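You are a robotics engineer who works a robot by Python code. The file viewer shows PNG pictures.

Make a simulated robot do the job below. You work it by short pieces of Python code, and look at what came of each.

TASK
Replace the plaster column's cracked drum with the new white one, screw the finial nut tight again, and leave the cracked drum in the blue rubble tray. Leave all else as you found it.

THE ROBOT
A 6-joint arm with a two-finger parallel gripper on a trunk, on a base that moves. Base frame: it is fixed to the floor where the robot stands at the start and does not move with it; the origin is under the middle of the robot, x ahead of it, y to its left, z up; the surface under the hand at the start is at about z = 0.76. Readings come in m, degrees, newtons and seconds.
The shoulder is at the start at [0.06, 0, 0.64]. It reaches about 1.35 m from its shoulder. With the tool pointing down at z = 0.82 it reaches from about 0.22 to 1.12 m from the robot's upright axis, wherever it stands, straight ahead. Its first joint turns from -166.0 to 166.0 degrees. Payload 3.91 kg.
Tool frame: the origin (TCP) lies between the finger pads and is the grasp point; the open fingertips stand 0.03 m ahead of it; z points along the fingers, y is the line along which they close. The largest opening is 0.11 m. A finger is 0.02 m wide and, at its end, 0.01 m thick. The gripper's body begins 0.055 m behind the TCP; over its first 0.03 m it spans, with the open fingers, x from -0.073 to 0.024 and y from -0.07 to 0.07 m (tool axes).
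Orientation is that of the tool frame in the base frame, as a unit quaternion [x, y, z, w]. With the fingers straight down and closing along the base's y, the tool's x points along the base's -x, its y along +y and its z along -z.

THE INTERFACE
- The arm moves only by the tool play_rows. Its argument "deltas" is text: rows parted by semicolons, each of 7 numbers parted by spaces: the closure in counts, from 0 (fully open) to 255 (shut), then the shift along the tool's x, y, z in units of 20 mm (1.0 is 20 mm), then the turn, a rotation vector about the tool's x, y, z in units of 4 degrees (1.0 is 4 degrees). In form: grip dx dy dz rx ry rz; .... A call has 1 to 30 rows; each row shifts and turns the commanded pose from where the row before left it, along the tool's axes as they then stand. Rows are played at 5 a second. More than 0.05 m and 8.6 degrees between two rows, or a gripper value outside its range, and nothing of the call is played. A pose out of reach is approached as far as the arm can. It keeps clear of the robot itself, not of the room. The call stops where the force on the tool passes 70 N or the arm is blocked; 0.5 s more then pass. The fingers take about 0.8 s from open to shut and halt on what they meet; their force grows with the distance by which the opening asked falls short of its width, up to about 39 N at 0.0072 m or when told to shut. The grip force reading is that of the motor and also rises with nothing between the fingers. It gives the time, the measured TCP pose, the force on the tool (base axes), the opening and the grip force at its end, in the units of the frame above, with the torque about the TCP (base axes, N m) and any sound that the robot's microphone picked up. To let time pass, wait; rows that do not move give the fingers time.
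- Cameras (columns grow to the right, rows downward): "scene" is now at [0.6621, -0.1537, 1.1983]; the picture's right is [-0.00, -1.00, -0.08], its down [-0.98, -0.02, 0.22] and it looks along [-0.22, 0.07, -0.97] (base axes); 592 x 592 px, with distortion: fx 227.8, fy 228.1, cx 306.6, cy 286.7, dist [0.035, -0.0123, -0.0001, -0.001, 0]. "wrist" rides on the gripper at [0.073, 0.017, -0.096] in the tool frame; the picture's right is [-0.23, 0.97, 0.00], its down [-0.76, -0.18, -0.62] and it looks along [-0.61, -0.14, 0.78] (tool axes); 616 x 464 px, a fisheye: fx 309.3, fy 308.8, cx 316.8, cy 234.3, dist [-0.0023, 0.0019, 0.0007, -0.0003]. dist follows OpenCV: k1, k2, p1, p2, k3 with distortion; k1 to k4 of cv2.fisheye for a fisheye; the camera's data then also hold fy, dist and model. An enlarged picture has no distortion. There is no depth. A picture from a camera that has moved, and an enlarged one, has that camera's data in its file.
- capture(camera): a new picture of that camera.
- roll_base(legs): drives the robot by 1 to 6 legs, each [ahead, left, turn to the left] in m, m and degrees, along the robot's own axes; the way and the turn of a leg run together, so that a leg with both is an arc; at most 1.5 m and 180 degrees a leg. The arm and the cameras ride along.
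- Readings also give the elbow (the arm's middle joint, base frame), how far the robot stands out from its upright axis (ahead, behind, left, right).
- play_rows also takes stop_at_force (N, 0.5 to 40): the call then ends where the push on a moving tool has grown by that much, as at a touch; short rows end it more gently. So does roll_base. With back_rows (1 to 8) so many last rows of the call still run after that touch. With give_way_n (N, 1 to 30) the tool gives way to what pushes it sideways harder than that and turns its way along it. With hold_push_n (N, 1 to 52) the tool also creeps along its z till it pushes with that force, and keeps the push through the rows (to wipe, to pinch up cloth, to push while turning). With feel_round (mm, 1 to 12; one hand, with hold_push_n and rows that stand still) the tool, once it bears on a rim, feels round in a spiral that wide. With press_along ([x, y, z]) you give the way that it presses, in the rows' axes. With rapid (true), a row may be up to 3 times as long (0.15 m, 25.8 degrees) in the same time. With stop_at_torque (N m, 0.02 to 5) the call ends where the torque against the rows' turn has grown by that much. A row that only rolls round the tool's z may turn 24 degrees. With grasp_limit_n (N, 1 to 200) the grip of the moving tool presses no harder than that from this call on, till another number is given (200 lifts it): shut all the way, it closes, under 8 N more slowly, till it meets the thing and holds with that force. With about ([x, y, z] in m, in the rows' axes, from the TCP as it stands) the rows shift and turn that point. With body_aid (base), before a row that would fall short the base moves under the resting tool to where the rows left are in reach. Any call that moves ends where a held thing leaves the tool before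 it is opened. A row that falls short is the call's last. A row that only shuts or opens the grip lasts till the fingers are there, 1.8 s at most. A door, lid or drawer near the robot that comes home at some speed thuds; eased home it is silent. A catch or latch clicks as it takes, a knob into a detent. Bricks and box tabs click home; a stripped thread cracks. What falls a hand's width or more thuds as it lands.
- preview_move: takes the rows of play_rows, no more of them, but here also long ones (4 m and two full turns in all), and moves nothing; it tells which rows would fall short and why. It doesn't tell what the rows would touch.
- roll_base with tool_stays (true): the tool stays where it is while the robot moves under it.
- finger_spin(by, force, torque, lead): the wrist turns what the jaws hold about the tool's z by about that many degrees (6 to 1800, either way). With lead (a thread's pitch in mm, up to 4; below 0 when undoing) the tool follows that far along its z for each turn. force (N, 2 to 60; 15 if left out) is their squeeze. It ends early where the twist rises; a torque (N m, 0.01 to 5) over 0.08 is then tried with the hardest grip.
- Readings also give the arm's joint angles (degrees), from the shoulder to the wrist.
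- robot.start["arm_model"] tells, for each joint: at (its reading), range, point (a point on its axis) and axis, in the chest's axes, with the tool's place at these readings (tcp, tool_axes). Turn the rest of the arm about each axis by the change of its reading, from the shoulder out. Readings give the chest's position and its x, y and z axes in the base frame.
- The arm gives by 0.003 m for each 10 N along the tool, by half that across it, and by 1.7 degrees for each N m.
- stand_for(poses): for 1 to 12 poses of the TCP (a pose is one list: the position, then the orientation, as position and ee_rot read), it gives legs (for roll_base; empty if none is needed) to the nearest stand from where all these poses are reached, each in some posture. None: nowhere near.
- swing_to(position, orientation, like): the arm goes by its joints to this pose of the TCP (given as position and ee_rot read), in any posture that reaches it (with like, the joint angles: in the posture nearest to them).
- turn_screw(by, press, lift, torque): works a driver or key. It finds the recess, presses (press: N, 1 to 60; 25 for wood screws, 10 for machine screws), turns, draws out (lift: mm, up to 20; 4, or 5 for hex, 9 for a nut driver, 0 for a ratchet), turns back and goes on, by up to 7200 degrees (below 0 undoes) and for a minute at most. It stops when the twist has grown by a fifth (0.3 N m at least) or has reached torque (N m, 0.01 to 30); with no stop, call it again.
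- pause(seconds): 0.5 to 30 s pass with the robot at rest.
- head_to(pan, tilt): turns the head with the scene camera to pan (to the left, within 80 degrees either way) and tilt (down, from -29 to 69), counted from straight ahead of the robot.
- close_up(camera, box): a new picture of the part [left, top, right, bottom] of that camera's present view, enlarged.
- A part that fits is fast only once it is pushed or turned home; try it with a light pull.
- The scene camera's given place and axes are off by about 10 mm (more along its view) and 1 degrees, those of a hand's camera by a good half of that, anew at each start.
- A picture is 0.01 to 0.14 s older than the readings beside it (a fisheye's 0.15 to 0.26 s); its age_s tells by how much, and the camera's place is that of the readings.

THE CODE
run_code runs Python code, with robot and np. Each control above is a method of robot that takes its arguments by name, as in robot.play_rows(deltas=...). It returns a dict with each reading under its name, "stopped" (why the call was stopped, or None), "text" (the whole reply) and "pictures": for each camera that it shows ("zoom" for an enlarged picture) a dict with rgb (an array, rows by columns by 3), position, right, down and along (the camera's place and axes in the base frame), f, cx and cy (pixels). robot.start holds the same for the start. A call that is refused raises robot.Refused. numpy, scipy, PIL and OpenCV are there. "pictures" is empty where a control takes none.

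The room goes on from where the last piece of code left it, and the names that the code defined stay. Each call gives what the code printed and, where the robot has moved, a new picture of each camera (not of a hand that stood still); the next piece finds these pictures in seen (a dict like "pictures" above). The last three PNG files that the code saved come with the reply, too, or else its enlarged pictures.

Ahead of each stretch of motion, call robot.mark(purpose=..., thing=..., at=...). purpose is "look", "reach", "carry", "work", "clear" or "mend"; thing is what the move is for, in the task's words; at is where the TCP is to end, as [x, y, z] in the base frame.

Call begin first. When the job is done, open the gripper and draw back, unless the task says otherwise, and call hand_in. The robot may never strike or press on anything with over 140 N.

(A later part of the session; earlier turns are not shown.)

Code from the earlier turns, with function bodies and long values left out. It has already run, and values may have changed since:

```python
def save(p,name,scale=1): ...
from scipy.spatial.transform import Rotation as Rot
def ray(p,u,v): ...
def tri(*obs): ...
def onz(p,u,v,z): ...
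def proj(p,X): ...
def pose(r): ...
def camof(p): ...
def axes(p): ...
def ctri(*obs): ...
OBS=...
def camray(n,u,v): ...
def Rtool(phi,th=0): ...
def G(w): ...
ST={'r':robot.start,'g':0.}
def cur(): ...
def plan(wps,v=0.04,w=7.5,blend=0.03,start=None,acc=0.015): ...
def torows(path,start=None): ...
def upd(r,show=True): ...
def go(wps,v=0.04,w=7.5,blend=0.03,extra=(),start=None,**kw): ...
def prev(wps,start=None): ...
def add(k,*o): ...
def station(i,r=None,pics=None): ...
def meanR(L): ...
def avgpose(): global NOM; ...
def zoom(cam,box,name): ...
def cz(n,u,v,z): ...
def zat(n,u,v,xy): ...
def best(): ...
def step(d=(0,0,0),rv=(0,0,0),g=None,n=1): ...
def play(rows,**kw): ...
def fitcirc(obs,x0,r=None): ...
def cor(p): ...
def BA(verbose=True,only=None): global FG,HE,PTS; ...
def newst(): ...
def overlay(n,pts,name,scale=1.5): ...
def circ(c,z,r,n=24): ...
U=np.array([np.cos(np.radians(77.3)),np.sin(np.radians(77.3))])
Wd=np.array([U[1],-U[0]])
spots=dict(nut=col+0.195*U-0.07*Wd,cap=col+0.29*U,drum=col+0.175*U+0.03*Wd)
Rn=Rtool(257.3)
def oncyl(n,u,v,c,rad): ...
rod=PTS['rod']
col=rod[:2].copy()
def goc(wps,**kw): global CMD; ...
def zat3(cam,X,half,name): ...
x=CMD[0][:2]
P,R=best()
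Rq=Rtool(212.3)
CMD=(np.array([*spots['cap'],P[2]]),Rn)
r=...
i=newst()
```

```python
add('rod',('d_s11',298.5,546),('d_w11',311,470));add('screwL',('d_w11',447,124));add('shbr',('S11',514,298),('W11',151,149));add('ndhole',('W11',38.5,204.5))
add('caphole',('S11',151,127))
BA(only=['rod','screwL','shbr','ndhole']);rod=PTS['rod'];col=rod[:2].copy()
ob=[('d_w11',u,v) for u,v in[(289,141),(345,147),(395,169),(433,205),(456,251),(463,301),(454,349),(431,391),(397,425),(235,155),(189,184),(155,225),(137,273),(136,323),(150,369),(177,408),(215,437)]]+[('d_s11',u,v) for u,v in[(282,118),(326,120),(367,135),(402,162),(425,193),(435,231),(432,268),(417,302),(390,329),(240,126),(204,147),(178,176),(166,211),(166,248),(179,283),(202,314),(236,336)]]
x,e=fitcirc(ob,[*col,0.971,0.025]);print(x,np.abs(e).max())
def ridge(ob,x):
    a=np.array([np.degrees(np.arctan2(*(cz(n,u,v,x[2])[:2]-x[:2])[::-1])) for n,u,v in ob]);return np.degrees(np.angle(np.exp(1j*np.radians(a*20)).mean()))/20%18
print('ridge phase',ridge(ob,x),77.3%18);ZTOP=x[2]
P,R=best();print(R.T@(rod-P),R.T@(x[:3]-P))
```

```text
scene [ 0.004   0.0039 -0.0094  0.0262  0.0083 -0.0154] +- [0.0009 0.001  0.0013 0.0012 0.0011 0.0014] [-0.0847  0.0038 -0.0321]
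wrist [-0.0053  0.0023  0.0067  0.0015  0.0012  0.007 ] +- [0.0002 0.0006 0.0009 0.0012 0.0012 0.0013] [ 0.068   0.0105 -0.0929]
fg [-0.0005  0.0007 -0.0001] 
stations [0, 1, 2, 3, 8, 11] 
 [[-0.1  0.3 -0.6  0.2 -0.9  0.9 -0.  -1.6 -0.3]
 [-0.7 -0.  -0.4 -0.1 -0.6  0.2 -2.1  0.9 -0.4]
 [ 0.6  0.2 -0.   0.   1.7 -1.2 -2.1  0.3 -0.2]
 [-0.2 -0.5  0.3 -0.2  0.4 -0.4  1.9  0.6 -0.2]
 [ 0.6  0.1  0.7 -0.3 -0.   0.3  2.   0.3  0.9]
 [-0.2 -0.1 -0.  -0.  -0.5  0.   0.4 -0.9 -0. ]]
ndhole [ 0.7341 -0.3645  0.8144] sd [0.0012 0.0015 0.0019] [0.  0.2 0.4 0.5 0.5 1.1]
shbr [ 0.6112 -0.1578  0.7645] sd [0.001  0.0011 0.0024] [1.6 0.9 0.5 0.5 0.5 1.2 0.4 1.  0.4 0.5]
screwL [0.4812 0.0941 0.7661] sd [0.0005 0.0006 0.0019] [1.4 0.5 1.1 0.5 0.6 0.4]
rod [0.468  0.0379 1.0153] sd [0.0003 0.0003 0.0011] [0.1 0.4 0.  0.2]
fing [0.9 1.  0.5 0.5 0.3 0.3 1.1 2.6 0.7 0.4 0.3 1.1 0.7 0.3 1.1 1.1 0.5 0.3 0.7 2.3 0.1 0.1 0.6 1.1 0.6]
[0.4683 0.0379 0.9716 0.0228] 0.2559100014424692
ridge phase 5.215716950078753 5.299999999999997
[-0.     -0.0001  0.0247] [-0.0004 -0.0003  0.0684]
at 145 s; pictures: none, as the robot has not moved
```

```python
robot.mark(purpose='reach',thing='top drum',at=[*col,0.976])
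x=CMD[0][:2]
goc([([*x,0.976],Rq,G(0.06))],v=0.02)
r=play(step(g=255),grasp_limit_n=28)
i=newst();TDG=best()
zat3('scene',[*col,0.97],100,'d_s%d'%i);zat3('wrist',[*col,0.975],90,'d_w%d'%i)
if 0.042<r['grip_width']<0.05:
    robot.mark(purpose='carry',thing='top drum',at=[*spots['drum'],0.82])
    Rq2=Rtool(167.3)
    r=goc([([*x,1.085],Rq,None,0.014),([*x,1.112],Rq,None),([*(col+0.10*U+0.02*Wd),1.112],Rtool(200),None),([*spots['drum'],1.0],Rtool(180),None),([*spots['drum'],0.832],Rq2,None)],blend=0.022)
    if not r['stopped']:
        r=play(step((0,0,0.022),n=11),stop_at_force=3)
    i=newst()
```

```text
5 rows; stopped: None miss mm [0.114  0.0396 1.9   ]
t: 146.3
position: [0.4681, 0.0379, 0.9779]
ee_rot: [-0.281, 0.96, 0.003, 0.0]
force: [-1.9, 0.4, 0.1]
wrist_torque: [-0.06, 0.0, 0.02]
grip_width: 0.0589
grip_force: 0.0
joint angles: [-5.1, -18.0, 0.0, 116.5, 0.3, 81.6, -27.5]
joints allow a turn about the tool's z of: [200.0, -140.0]
robot x, y, heading: [0.0007, -0.0014, -0.1]
stopped: None
t: 147.1
position: [0.4677, 0.0381, 0.978]
ee_rot: [-0.281, 0.96, 0.0, -0.001]
force: [-0.6, 0.0, 0.4]
mean force: [-0.06, -0.13, 0.01]
wrist_torque: [0.02, 0.03, 0.04]
grip_width: 0.0467
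grip_force: 26.8
joint angles: [-5.3, -18.1, 0.0, 116.5, -0.1, 81.5, -27.3]
joints allow a turn about the tool's z of: [200.0, -140.0]
robot x, y, heading: [0.0007, -0.0014, -0.1]
station 12 [0.4682 0.0376 0.9771]
21 rows; stopped: None miss mm [-1.7727  0.2006  0.9   ]
t: 152.3
position: [0.5342, 0.2022, 0.8329]
ee_rot: [0.108, 0.994, -0.001, -0.001]
force: [0.5, -0.7, -2.0]
wrist_torque: [0.03, 0.04, -0.03]
grip_width: 0.0467
grip_force: 25.9
joint angles: [-23.1, -4.4, 0.0, 120.0, -0.1, 64.4, 35.5]
joints allow a turn about the tool's z of: [130.0, -200.0]
robot x, y, heading: [0.0007, -0.0014, -0.1]
stopped: stopped in row 9: the force on the tool changed by as much as was asked; the commanded pose now lies on the row's line, as far along as the tool got
t: 154.6
position: [0.5356, 0.2032, 0.8195]
ee_rot: [0.108, 0.994, -0.001, 0.0]
force: [0.5, -0.2, 1.5]
wrist_torque: [-0.02, -0.01, 0.03]
grip_width: 0.0467
grip_force: 25.9
joint angles: [-23.1, -3.9, 0.0, 120.9, -0.1, 62.9, 35.5]
joints allow a turn about the tool's z of: [130.0, -200.0]
robot x, y, heading: [0.0007, -0.0014, -0.1]
stopped in row 9: the force on the tool changed by as much as was asked; the commanded pose now lies on the row's line, as far along as the tool got
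station 13 [0.5355 0.2024 0.8198]
at 155 s; pictures: scene, wrist, d_s12.png, d_w12.png
```

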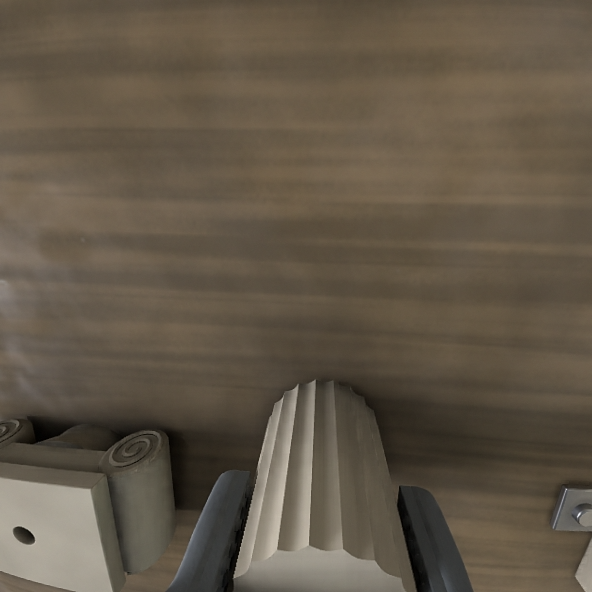

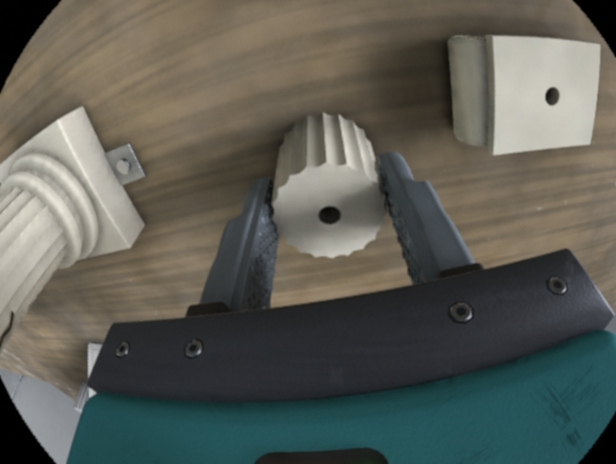

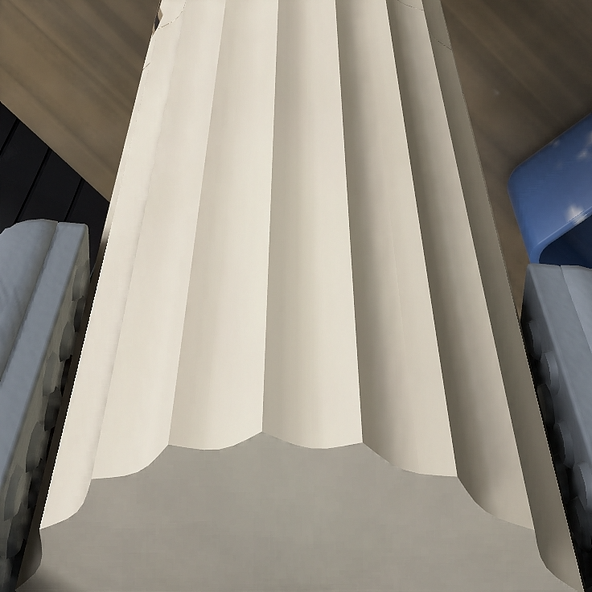

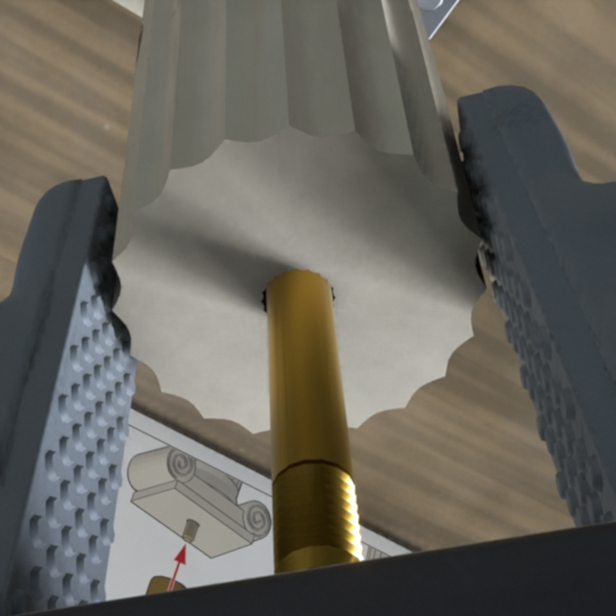

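```python
TD=best();P,R=best()
zat3('wrist',[*P[:2],0.81],90,'d_w13')
GZ=0.018
def tcp(Gp,R): return np.array(Gp,float)-GZ*R[:,2]
Rt=Rtool(86.3,30)
CMD=(np.array([*spots['drum'],P[2]]),Rq2)
wps=[([*spots['drum'],0.88],Rq2,None),([*spots['drum'],1.02],Rtool(135,5),None),([*(col+0.11*U+0.02*Wd),1.10],Rtool(112,15),None),(tcp([*col,1.08],Rt),Rt,None),(tcp([*col,1.0],Rt),Rt,None,0.025)]
prev(wps+[(tcp([*col,0.902],Rt),Rt)],CMD)
robot.mark(purpose='clear',thing='top drum',at=[*P[:2],0.88])
play(step(g=G(0.066)))
robot.mark(purpose='reach',thing='cracked drum',at=list(tcp([*col,0.902],Rt)))
r=goc(wps,blend=0.025)
i=newst();print(r['stands out'])
zat3('scene',[*col,0.93],100,'d_s%d'%i);zat3('wrist',[*col,0.98],70,'d_w%d'%i)
```

```text
every row is in reach
stopped: None
t: 155.1
position: [0.5368, 0.2025, 0.8201]
ee_rot: [0.108, 0.994, -0.001, -0.001]
force: [0.7, -0.3, 1.1]
mean force: [0.39, -0.03, 0.37]
wrist_torque: [0.0, 0.02, 0.0]
grip_width: 0.0662
grip_force: 0.1
joint angles: [-23.1, -3.7, 0.0, 120.8, -0.2, 63.0, 35.5]
joints allow a turn about the tool's z of: [130.0, -200.0]
robot x, y, heading: [0.0007, -0.0014, -0.1]
19 rows; stopped: None miss mm [ 0.5486 -0.8144 -0.0885]
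t: 159.5
position: [0.468, 0.0281, 1.0155]
ee_rot: [0.704, 0.661, 0.188, -0.178]
force: [-0.1, -0.2, 0.3]
wrist_torque: [0.01, -0.02, 0.02]
grip_width: 0.0662
grip_force: 0.0
joint angles: [10.5, -18.2, 0.0, 115.4, 29.8, 87.3, 80.4]
joints allow a turn about the tool's z of: [90.0, -250.0]
robot x, y, heading: [0.0007, -0.0014, -0.1]
station 14 [0.4688 0.0276 1.016 ]
[0.524, 0.305, 0.305, 0.305]
at 159 s; pictures: scene, wrist, d_w13.png, d_s14.png, d_w14.png
```

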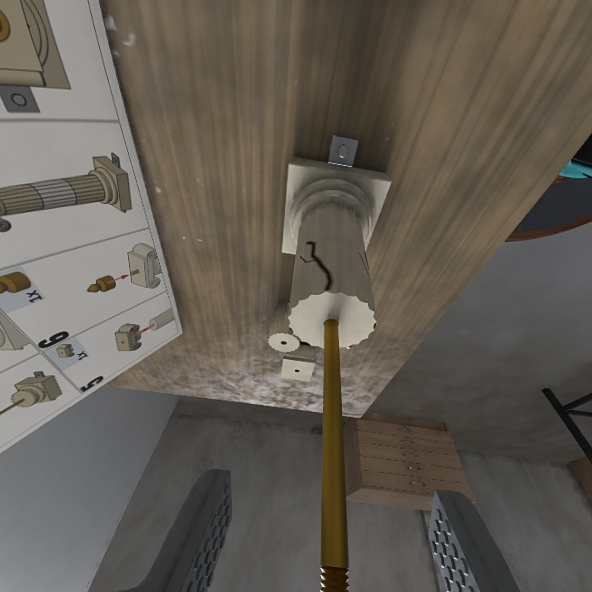

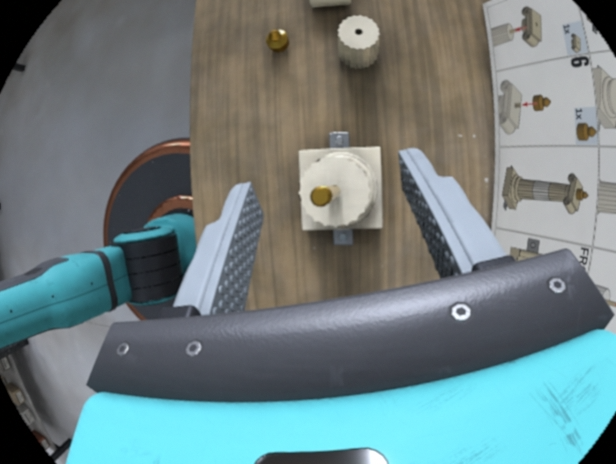

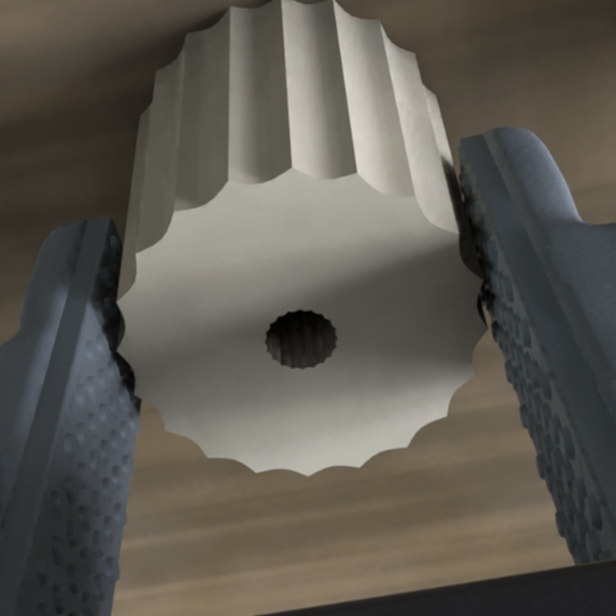

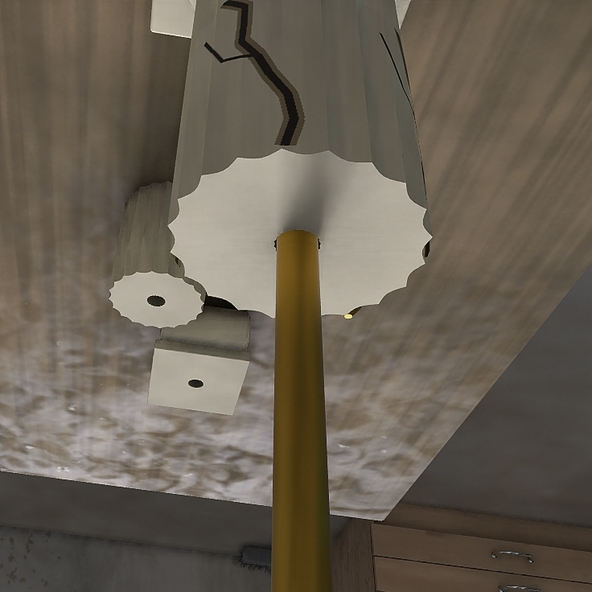

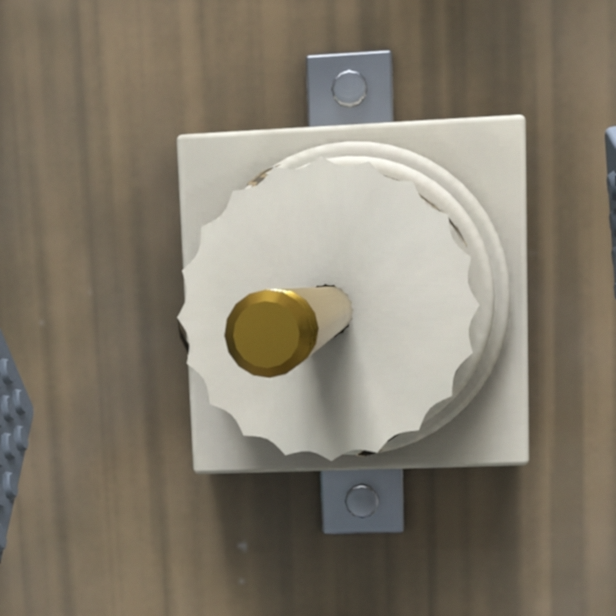

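```python
add('rod',('d_w14',269,334));add('screwL',('d_w14',350,88));add('screwR',('d_w14',362.5,500),('S14',343,151));add('pl1',('d_w14',528,462));add('pl2',('d_w14',524,117));add('pl3',('d_w14',194,471))
add('caphole',('d_s14',195.5,383),('W13',552,96),('S13',23.5,535));add('tdhole',('d_s14',156,300.5),('W14',358.5,31.5));add('screwL',('W13',124,166))
BA(only=['rod','screwL','screwR','pl1','pl2','pl3','ndhole','caphole','tdhole']);rod=PTS['rod']
ob=[('d_w14',u,v) for u,v in[(182,272),(178,317),(188,364),(211,404),(244,435),(286,455),(332,461),(378,452),(419,431),(452,397),(473,353),(478,306),(471,259),(447,216),(412,183),(200,228)]]+[('d_s14',u,v) for u,v in[(281,149),(328,151),(372,163),(405,183),(426,209),(432,238),(427,263),(408,287),(378,305),(237,157),(202,175),(179,199),(169,226),(171,253)]]
x,e=fitcirc(ob,[*col,0.916,0.025]);print(x,np.abs(e).max(),'ridge',ridge(ob,x));ZMID=x[2];ROB=ob
P,R=best();print('G offset',(np.array([*x[:2],0])-(P+GZ*R[:,2]))[:2],'rod',(rod-(P+GZ*R[:,2]))[:2],np.degrees(Rot.from_matrix(Rt.T@R).as_rotvec()))
print('rod top in tool at grasp',Rt.T@(rod-tcp([*col,0.903],Rt)))
```

```text
scene [ 0.0039  0.0036 -0.0096  0.0262  0.0084 -0.016 ] +- [0.0008 0.0009 0.0012 0.0011 0.0011 0.0013] [-0.0849  0.0038 -0.0321]
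wrist [-0.0053  0.0023  0.0064  0.0023  0.0018  0.0067] +- [0.0002 0.0005 0.0007 0.0011 0.001  0.0012] [ 0.0681  0.0104 -0.0931]
fg [-0.0004  0.0008 -0.0001] 
stations [0, 1, 2, 3, 8, 11, 13, 14] 
 [[ 0.1  0.2 -0.5 -0.2 -1.   0.9  0.2 -1.5 -0.4]
 [-0.8  0.  -0.4  0.   0.2  0.1 -2.   1.  -0.5]
 [ 0.4  0.3 -0.1  0.   2.1 -1.3 -1.9  0.4 -0.2]
 [-0.3 -0.4  0.2  0.   0.5 -0.4  2.1  0.7 -0.3]
 [ 0.5  0.2  0.7 -0.1  0.2  0.3  2.1  0.3  0.9]
 [-0.3 -0.  -0.   0.1 -0.2  0.2  0.6 -0.8  0.2]
 [ 0.1 -0.3  0.3 -0.2  0.   0.2  0.4 -0.7  0.5]
 [ 0.2 -0.  -0.   0.2 -1.6 -0.1 -1.3  0.3 -0.5]]
ndhole [ 0.7347 -0.3651  0.8134] sd [0.0011 0.0013 0.0017] [0.2 0.3 0.4 0.5 0.5 1.1]
pl1 [ 0.5024 -0.0159  0.7833] sd [0.0004 0.0004 0.0015] [0.3 0.4 0.3 0.1]
pl2 [0.5224 0.0721 0.7838] sd [0.0004 0.0005 0.0015] [0.2 0.8 0.6 0.5]
pl3 [0.4136 0.0044 0.7831] sd [0.0005 0.0005 0.0016] [0.2 0.1 0.6 0.7]
screwR [ 0.4553 -0.0181  0.7641] sd [0.0004 0.0004 0.0016] [0.1 0.2 1.  0.1 1.2 1.  0.1 0.4]
screwL [0.4809 0.0946 0.7645] sd [0.0004 0.0004 0.0013] [1.4 0.5 1.2 0.3 0.8 0.4 0.1 0.6]
rod [0.4679 0.038  1.0152] sd [0.0003 0.0003 0.0009] [0.1 0.5 0.  0.2 0.3]
caphole [0.5322 0.3201 0.791 ] sd [0.0009 0.0017 0.0019] [0.2 0.2 0.1 0.2]
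tdhole [0.5353 0.2023 0.8144] sd [0.0011 0.0025 0.0029] [0.1 0.2]
fing [1.1 1.1 0.6 0.7 0.3 0.3 1.1 2.7 0.6 0.3 0.4 1.2 0.7 0.3 1.1 0.9 0.4 0.2 0.6 2.3 0.2 0.2 0.5 1.  0.7]
[0.4678 0.038  0.917  0.025 ] 0.26743949607918593 ridge 5.309059405401799
G offset [-0.0017  0.0014] rod [-0.0016  0.0015] [ 0.0821 -0.0167 -0.1369]
rod top in tool at grasp [ 0.0562 -0.0001 -0.0791]
at 159 s; pictures: none, as the robot has not moved
```

```python
col=rod[:2].copy()
off=np.array([-0.001,0.001])
r=goc([(tcp([*(col+off),0.93],Rt),Rt,None)],v=0.025)
r=goc([(tcp([*(col+off),0.9035],Rt),Rt,None)],v=0.005,stop_at_force=4)
i=newst();P,R=best();print('G',P+GZ*R[:,2])
zat3('scene',[*col,0.90],110,'d_s%d'%i);zat3('wrist',[*col,0.917],90,'d_w%d'%i)
```

```text
5 rows; stopped: None miss mm [-0.2447  0.3543 -0.8885]
t: 161.1
position: [0.4661, 0.0304, 0.9447]
ee_rot: [0.704, 0.661, 0.188, -0.177]
force: [-0.6, 0.1, 0.7]
wrist_torque: [0.02, 0.02, 0.0]
grip_width: 0.0662
grip_force: 0.0
joint angles: [10.3, -17.6, 0.0, 122.4, 30.2, 80.5, 76.8]
joints allow a turn about the tool's z of: [90.0, -240.0]
robot x, y, heading: [0.0007, -0.0014, -0.1]
6 rows; stopped: None miss mm [ 0.7553  0.0543 -0.0885]
t: 162.8
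position: [0.4671, 0.0301, 0.919]
ee_rot: [0.704, 0.661, 0.187, -0.177]
force: [-0.4, 0.3, 0.1]
wrist_torque: [0.01, 0.01, 0.02]
grip_width: 0.0662
grip_force: 0.0
joint angles: [10.2, -17.0, 0.0, 124.8, 30.5, 78.0, 75.3]
joints allow a turn about the tool's z of: [90.0, -240.0]
robot x, y, heading: [0.0007, -0.0014, -0.1]
station 15 [0.4675 0.0302 0.9188]
G [0.468  0.0391 0.9032]
at 163 s; pictures: scene, wrist, d_s15.png, d_w15.png
```

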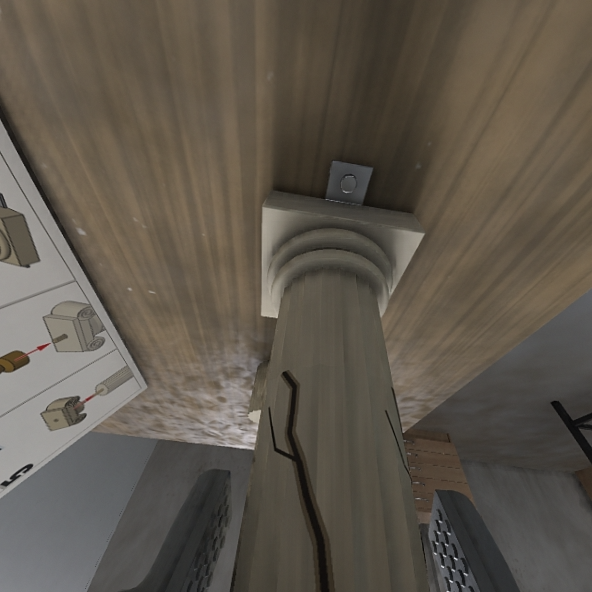

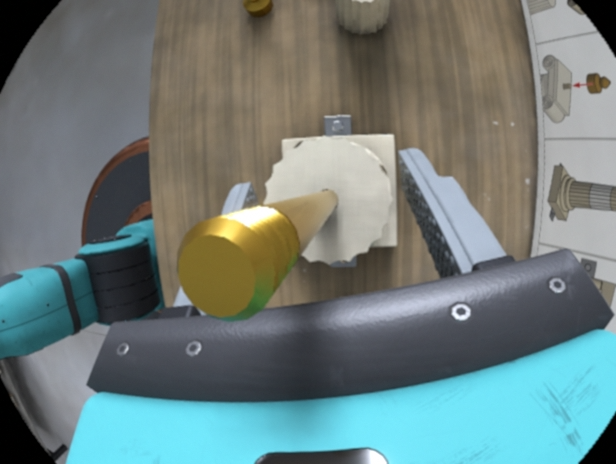

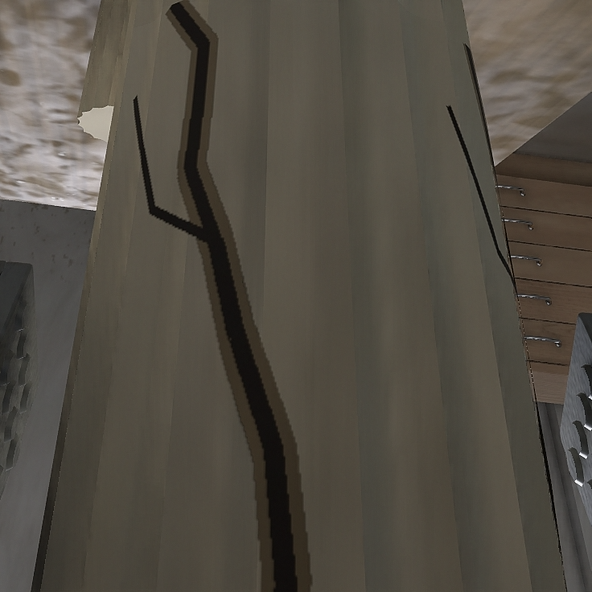

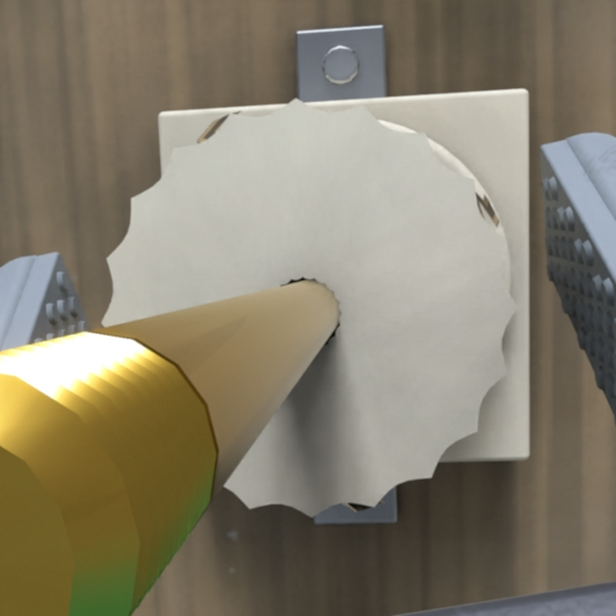

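```python
tc=np.array([cz('tray_s',u,v,0.794) for u,v in[(106,108),(524,208),(436,470),(52,386)]]);print(tc);trc=tc.mean(0)[:2];print(trc,(tc[:,:2]-trc)@U,(tc[:,:2]-trc)@Wd)
tspot=trc+0.035*U+0.015*Wd
CMD0=CMD
r=goc([(tcp([*(col+[-0.001,0.0]),0.9035],Rt),Rt,G(0.06))],extra=step(g=255),grasp_limit_n=32)
i=newst();CDG=best();P,R=best();print('G',P+GZ*R[:,2])
zat3('scene',[*col,0.90],130,'d_s%d'%i);zat3('wrist',[*col,0.917],90,'d_w%d'%i)
if 0.046<r['grip_width']<0.055:
    x=col+[-0.001,0.0];Rt2=Rtool(57,30)
    robot.mark(purpose='carry',thing='cracked drum',at=list(tcp([*tspot,0.805],Rt2)))
    r=goc([(tcp([*x,1.065],Rt),Rt,None,0.015),(tcp([*x,1.095],Rt),Rt,None),(tcp([*(col-0.12*U),1.095],Rt),Rtool(77,30),None),(tcp([*tspot,0.99],Rt2),Rtool(62,30),None),(tcp([*tspot,0.85],Rt2),Rt2,None)],blend=0.022)
    i=newst();print(r['stands out'])
```

```text
[[ 0.5205 -0.152   0.794 ]
 [ 0.4793 -0.3508  0.794 ]
 [ 0.336  -0.3238  0.794 ]
 [ 0.3703 -0.1283  0.794 ]]
[ 0.4265 -0.2387] [ 0.1053 -0.0977 -0.1029  0.0953] [ 0.0726  0.0761 -0.0696 -0.0791]
2 rows; stopped: None miss mm [ 0.0553  0.2543 -0.3885]
t: 164.3
position: [0.4664, 0.0293, 0.9187]
ee_rot: [0.704, 0.661, 0.187, -0.179]
force: [1.1, -0.2, -0.5]
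wrist_torque: [0.0, -0.06, -0.02]
grip_width: 0.0509
grip_force: 30.3
joint angles: [10.4, -17.0, 0.0, 124.7, 30.4, 78.2, 75.2]
joints allow a turn about the tool's z of: [90.0, -240.0]
robot x, y, heading: [0.0007, -0.0014, -0.1]
station 16 [0.4666 0.0291 0.9187]
G [0.4671 0.0381 0.9031]
25 rows; stopped: None miss mm [ 0.7299 -0.8532 -0.3885]
t: 169.8
position: [0.4447, -0.2163, 0.8652]
ee_rot: [0.849, 0.46, 0.227, -0.124]
force: [-0.3, 0.1, 0.0]
wrist_torque: [0.0, 0.04, 0.02]
grip_width: 0.0509
grip_force: 30.3
joint angles: [42.7, -11.3, 0.0, 125.9, 31.0, 73.5, 69.1]
joints allow a turn about the tool's z of: [100.0, -240.0]
robot x, y, heading: [0.0007, -0.0014, -0.1]
station 17 [ 0.4455 -0.2168  0.8658]
[0.488, 0.305, 0.305, 0.377]
at 170 s; pictures: scene, wrist, d_s16.png, d_w16.png
```

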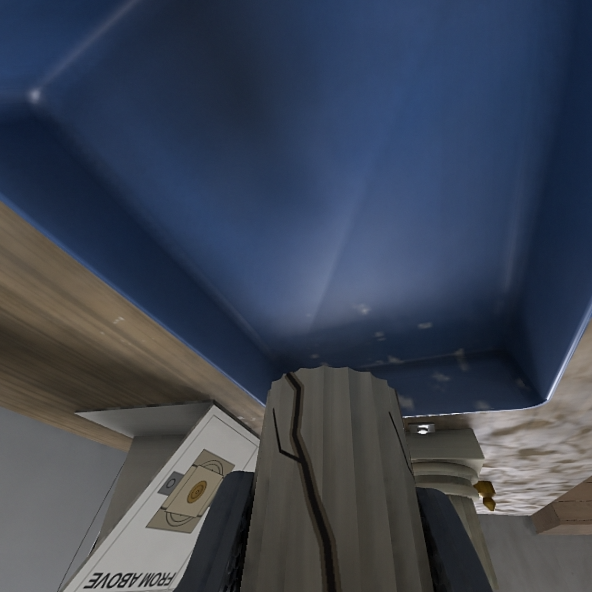

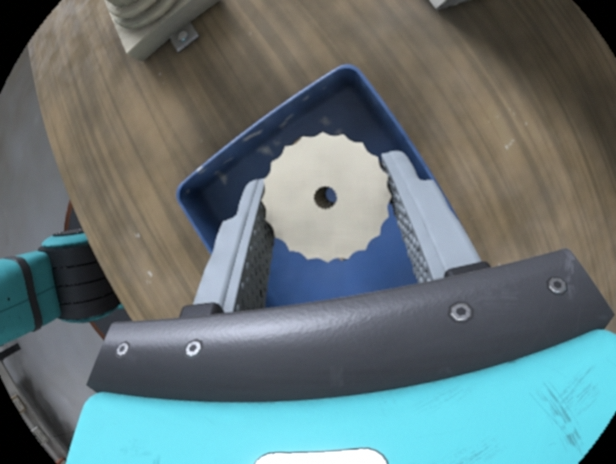

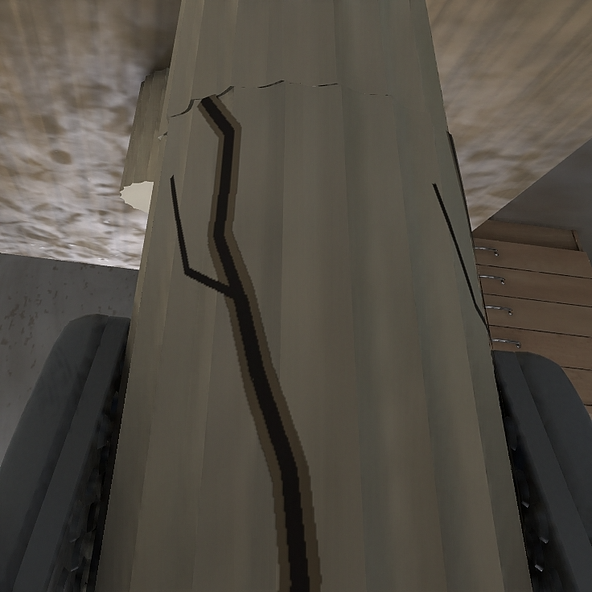

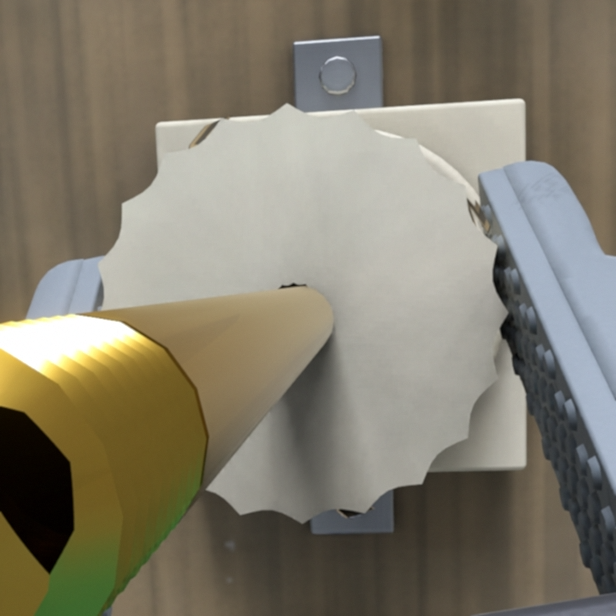

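```python
zat3('scene',best()[0]+GZ*best()[1][:,2],130,'d_s17');zat3('wrist',best()[0]+GZ*best()[1][:,2],90,'d_w17')
r=goc([(tcp([*tspot,0.815],Rt2),Rt2,None,0.005),(tcp([*tspot,0.797],Rt2),Rt2,None,0.002)],stop_at_force=3)
i=newst();P,R=best();print('G',P+GZ*R[:,2])
# new drum: taper and flute phase from earlier pictures
nd=PTS['ndhole']
ob=[('nd_s',u,v) for u,v in[(356,173),(387,178),(413,193),(432,216),(442,245),(442,277),(433,309),(414,337),(389,359),(359,373),(328,377),(297,372),(271,358),(253,335),(244,307),(324,178)]]+[('nd_s1',u,v) for u,v in[(288,299),(298,264),(301,224),(188,84),(97,207),(268,325),(221,93),(252,113),(156,88),(129,105),(109,132),(98,167)]]
x,e=fitcirc(ob,[*nd,0.025]);print(x,np.abs(e).max(),'ridge',ridge(ob,x))
ob=[('nd_s1',u,v) for u,v in[(503,464),(515,433),(484,487),(518,398),(458,500),(430,503),(511,361)]]+[('nd_s',u,v) for u,v in[(145,312),(146,341),(156,367),(174,387),(198,400),(153,283),(169,256)]]+[('nd_w',u,v) for u,v in[(342,216),(367,221),(390,234),(408,251),(421,272),(426,293),(318,218),(297,226)]]
x,e=fitcirc(ob,[*nd[:2],0.76,0.025]);print(x,np.abs(e).max(),'ridge',ridge(ob,x))
```

```text
17 rows; stopped: stopped in row 14: the force on the tool changed by as much as was asked; the commanded pose now lies on the row's line, as far along as the tool got miss mm [ 0.3299 -0.5532  8.3115]
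t: 173.2
position: [0.4443, -0.216, 0.8209]
ee_rot: [0.849, 0.459, 0.229, -0.125]
force: [-0.4, -0.4, 1.0]
wrist_torque: [0.01, -0.05, -0.02]
grip_width: 0.0509
grip_force: 30.2
joint angles: [42.7, -9.6, 0.0, 129.5, 32.0, 69.1, 66.2]
joints allow a turn about the tool's z of: [100.0, -230.0]
robot x, y, heading: [0.0007, -0.0014, -0.1]
stopped in row 14: the force on the tool changed by as much as was asked; the commanded pose now lies on the row's line, as far along as the tool got
station 18 [ 0.4439 -0.2156  0.8209]
G [ 0.4487 -0.208   0.8053]
[ 0.7345 -0.365   0.8139  0.0252] 0.3508100043003344 ridge 17.850254924458163
[ 0.7345 -0.3646  0.7587  0.0267] 0.28375424425926277 ridge 17.826777740725518
at 173 s; pictures: scene, wrist, d_s17.png, d_w17.png
```

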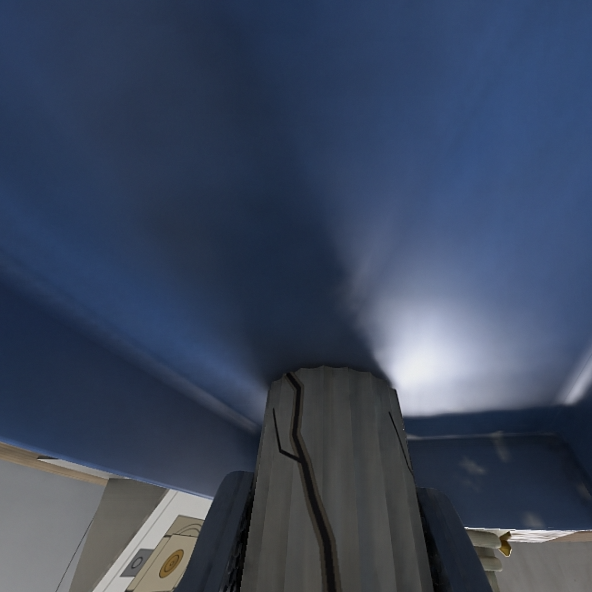

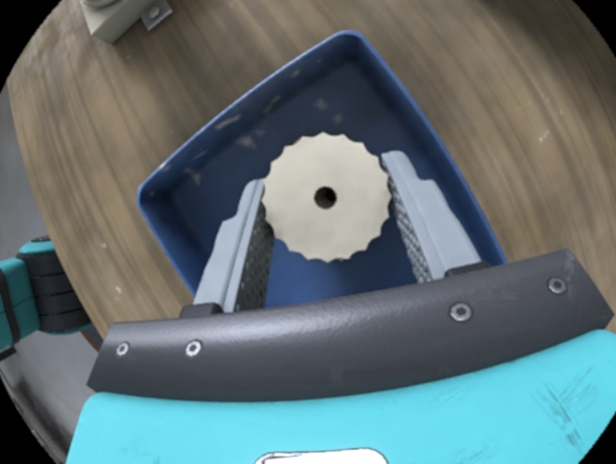

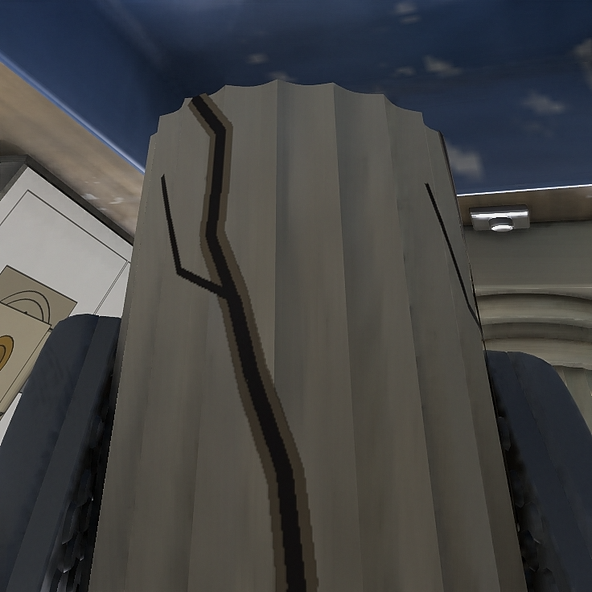

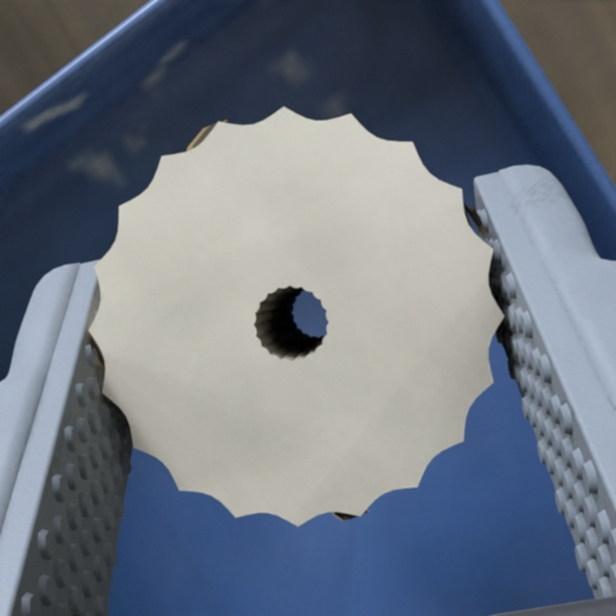

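```python
P,R=best();gz=(P+GZ*R[:,2])[2];CMD=(tcp([*tspot,gz],Rt2),Rt2);print(PTS['sp1'],PTS['sp2'])
ndc=np.array([0.7345,-0.3648]);Rt3=Rtool(62.85,30)
robot.mark(purpose='clear',thing='cracked drum',at=list(tcp([*tspot,0.88],Rt2)))
play(step(g=G(0.068)))
robot.mark(purpose='reach',thing='new white drum',at=list(tcp([*ndc,0.802],Rt3)))
r=goc([(tcp([*tspot,0.895],Rt2),Rt2,None),(tcp([*ndc,0.895],Rt3),Rt3,None),(tcp([*ndc,0.845],Rt3),Rt3,None)],blend=0.025)
i=newst()
zat3('scene',[*ndc,0.79],100,'d_s%d'%i);zat3('wrist',[*ndc,0.814],70,'d_w%d'%i)
```

```text
[ 0.4315 -0.2059  0.7623] [ 0.46   -0.217   0.7618]
stopped: None
t: 173.7
position: [0.4443, -0.216, 0.8207]
ee_rot: [0.849, 0.459, 0.229, -0.125]
force: [0.5, 0.0, 0.3]
mean force: [0.14, -0.25, 0.39]
wrist_torque: [0.0, 0.02, 0.02]
grip_width: 0.0677
grip_force: 0.0
joint angles: [42.7, -9.6, 0.0, 129.5, 31.9, 69.2, 66.2]
joints allow a turn about the tool's z of: [100.0, -230.0]
robot x, y, heading: [0.0007, -0.0014, -0.1]
14 rows; stopped: None miss mm [ 0.7069  2.6083 -0.7885]
t: 178.0
position: [0.7311, -0.3702, 0.8598]
ee_rot: [0.825, 0.503, 0.22, -0.135]
force: [0.3, 0.3, -0.4]
wrist_torque: [0.01, 0.02, 0.01]
grip_width: 0.0677
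grip_force: 0.0
joint angles: [36.5, 19.5, 0.0, 90.2, 30.2, 77.4, 72.0]
joints allow a turn about the tool's z of: [100.0, -240.0]
robot x, y, heading: [0.0007, -0.0014, -0.1]
station 19 [ 0.7312 -0.371   0.8602]
at 178 s; pictures: scene, wrist, d_s19.png, d_w19.png
```

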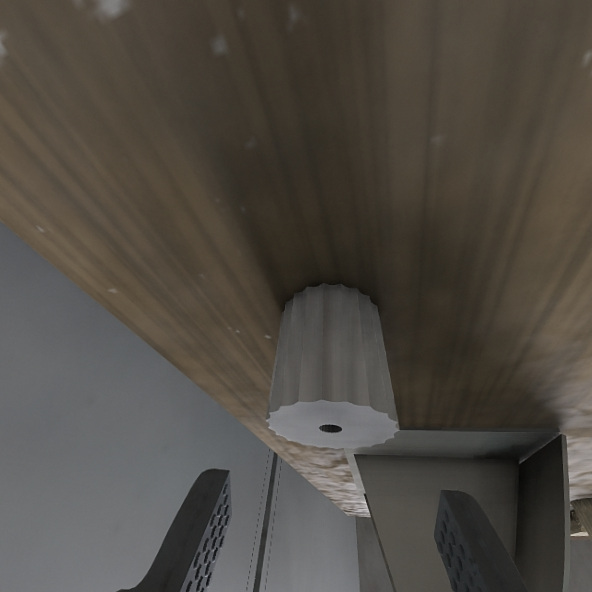

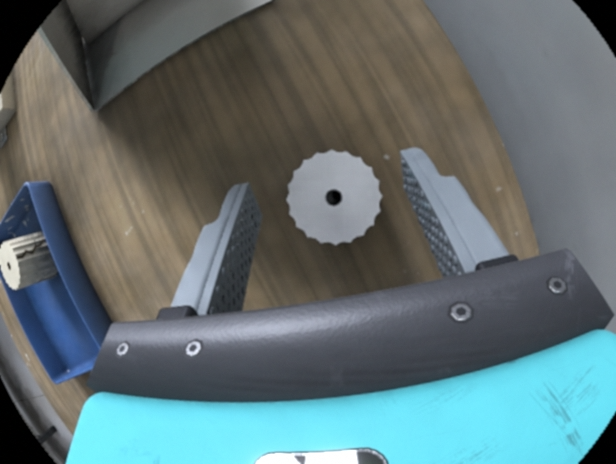

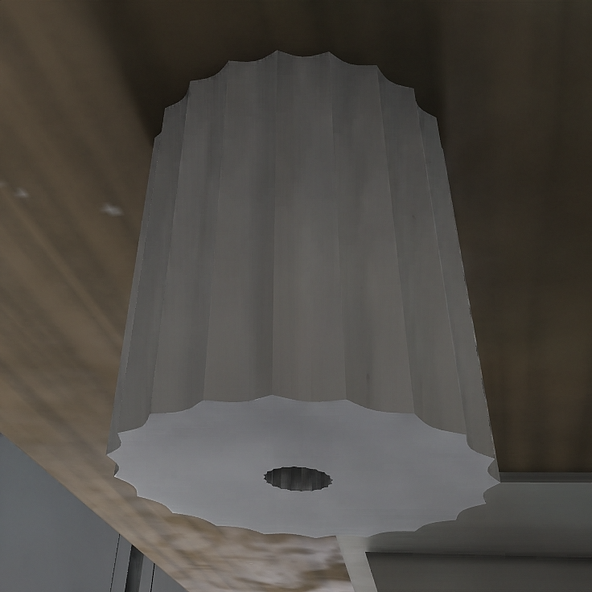

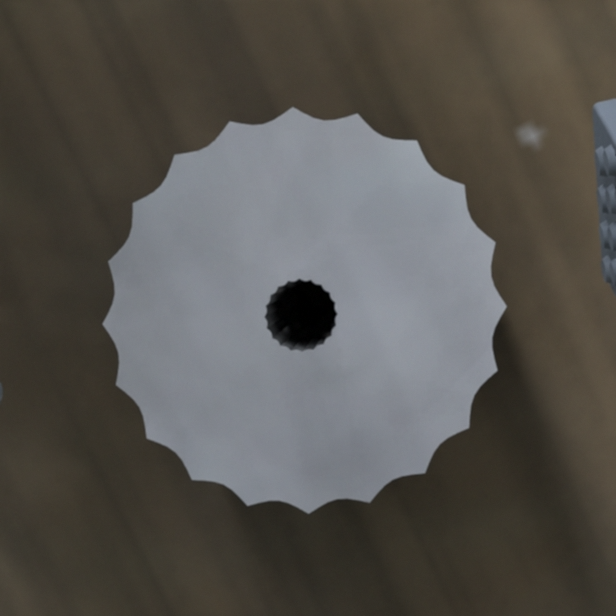

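```python
ob=[('d_w19',u,v) for u,v in[(294,106),(358,114),(417,140),(465,185),(496,242),(507,307),(498,371),(470,428),(426,473),(370,502),(308,514),(247,505),(192,480),(146,438),(116,385),(103,324),(109,261),(133,203),(174,155),(230,121)]]+[('d_s19',u,v) for u,v in[(272,394),(346,400),(414,414),(466,435),(495,459),(501,482),(204,399),(151,413),(118,433),(106,454)]]
x,e=fitcirc(ob,[*ndc,0.814,0.025]);rg=ridge(ob,x);print(x,np.abs(e).max(),'ridge',rg,ctri(('d_w19',301.5,315),('d_s19',298,479)))
P,R=best();Gp=P+GZ*R[:,2];d=x[:2]-Gp[:2];print('G',Gp,'d',d,np.degrees(Rot.from_matrix(R@Rt3.T).as_rotvec()))
assert np.linalg.norm(d)<0.006
xy=ndc+d*0.8
r=goc([(tcp([*xy,0.83],Rt3),Rt3,None),(tcp([*xy,x[2]-0.0125],Rt3),Rt3,G(0.062))],v=0.012,blend=0.01)
P,R=cur();print(P+GZ*R[:,2]-x[:3])
r=play(step(g=255),grasp_limit_n=200)
i=newst();NDG=best();P,R=best()
zat3('scene',P+GZ*R[:,2],130,'d_s%d'%i);zat3('wrist',P+GZ*R[:,2],90,'d_w%d'%i)
```

```text
[ 0.7348 -0.3642  0.8149  0.0251] 0.36658674167492844 ridge 17.62878815306467 (array([ 0.7348, -0.3642,  0.8148]), [0.2, 0.2])
G [ 0.7352 -0.363   0.8446] d [-0.0004 -0.0012] [-0.1298  0.1634  0.0006]
5 rows; stopped: None miss mm [-0.6656  0.7803  1.5217]
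t: 180.1
position: [0.7294, -0.373, 0.8195]
ee_rot: [0.824, 0.504, 0.219, -0.136]
force: [0.1, -1.4, 0.1]
wrist_torque: [0.01, -0.01, 0.01]
grip_width: 0.0616
grip_force: 0.0
joint angles: [36.7, 20.8, 0.0, 92.7, 30.6, 74.4, 69.9]
joints allow a turn about the tool's z of: [100.0, -240.0]
robot x, y, heading: [0.0007, -0.0014, -0.1]
[-0.0014 -0.0007 -0.011 ]
stopped: None
t: 181.3
position: [0.7311, -0.3745, 0.8195]
ee_rot: [0.824, 0.504, 0.22, -0.136]
force: [0.8, 1.2, 2.8]
mean force: [0.27, 1.17, 1.52]
wrist_torque: [0.03, -0.04, 0.05]
grip_width: 0.0505
grip_force: 39.2
joint angles: [36.7, 20.9, 0.0, 92.6, 30.8, 74.4, 69.7]
joints allow a turn about the tool's z of: [100.0, -240.0]
robot x, y, heading: [0.0007, -0.0014, -0.1]
station 20 [ 0.7313 -0.3737  0.8192]
at 181 s; pictures: scene, wrist, d_s20.png, d_w20.png
```

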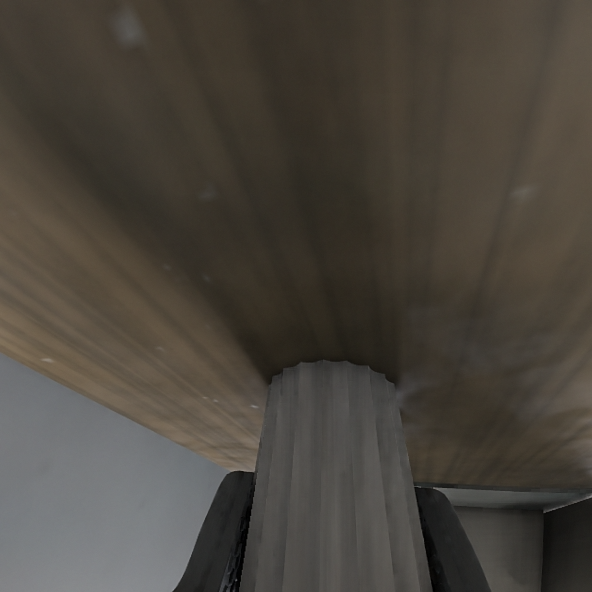

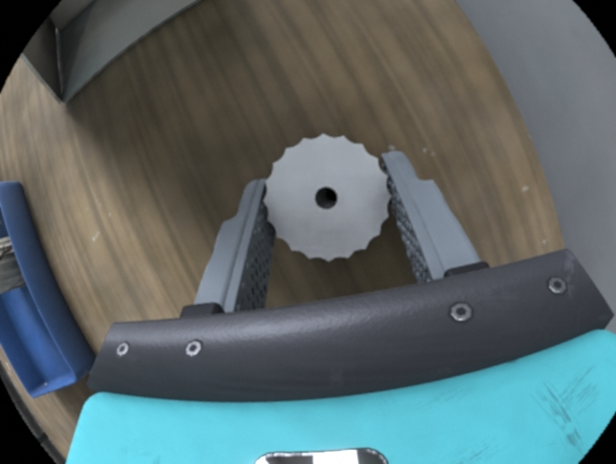

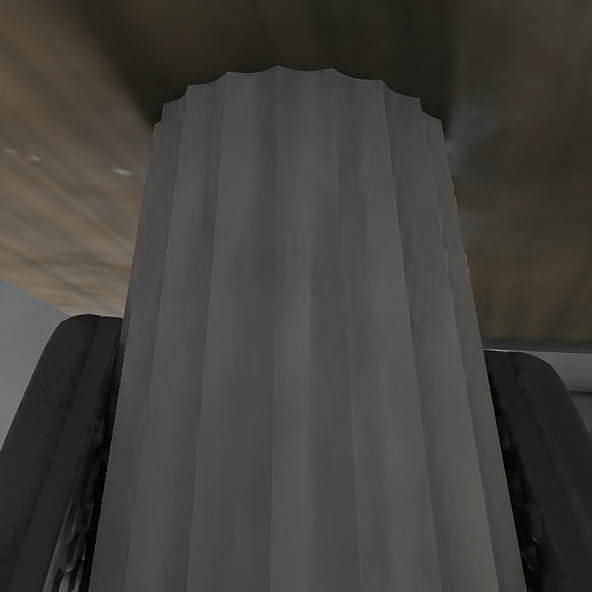

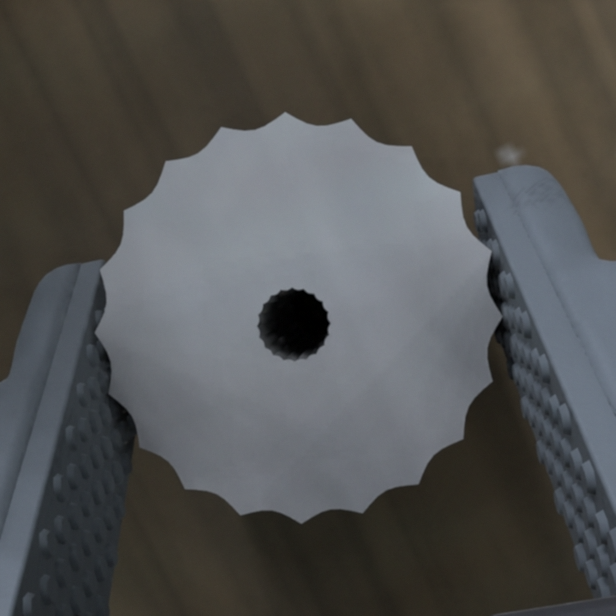

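```python
robot.mark(purpose='carry',thing='new white drum',at=list(tcp([*col,0.906],Rt)))
x=col+[-0.0005,0.0003]
r=goc([(tcp([*xy,0.86],Rt3),Rt3,None),(tcp([0.60,-0.30,0.98],Rt3),Rtool(70,30),None),(tcp([*(col-0.10*U),1.105],Rt),Rt,None),(tcp([*x,1.105],Rt),Rt,None),(tcp([*x,1.068],Rt),Rt,None,0.015)],blend=0.025,extra=step(n=2))
i=newst();P,R=best()
zat3('scene',[*col,1.018],75,'d_s%d'%i);zat3('wrist',P+GZ*R[:,2],90,'d_w%d'%i);zat3('wrist',P+GZ*R[:,2],30,'h_w%d'%i)
```

```text
23 rows; stopped: None miss mm [1.9553 0.2543 2.8115]
t: 186.7
position: [0.4688, 0.0296, 1.0864]
ee_rot: [0.705, 0.66, 0.189, -0.177]
force: [0.8, 0.7, -0.9]
mean force: [0.0, -0.35, -1.31]
wrist_torque: [0.01, -0.01, 0.02]
grip_width: 0.0505
grip_force: 38.6
joint angles: [10.2, -18.1, 0.0, 108.0, 29.8, 93.3, 84.3]
joints allow a turn about the tool's z of: [80.0, -250.0]
robot x, y, heading: [0.0007, -0.0014, -0.1]
station 21 [0.4687 0.03   1.0859]
at 187 s; pictures: scene, wrist, d_s21.png, d_w21.png, h_w21.png
```

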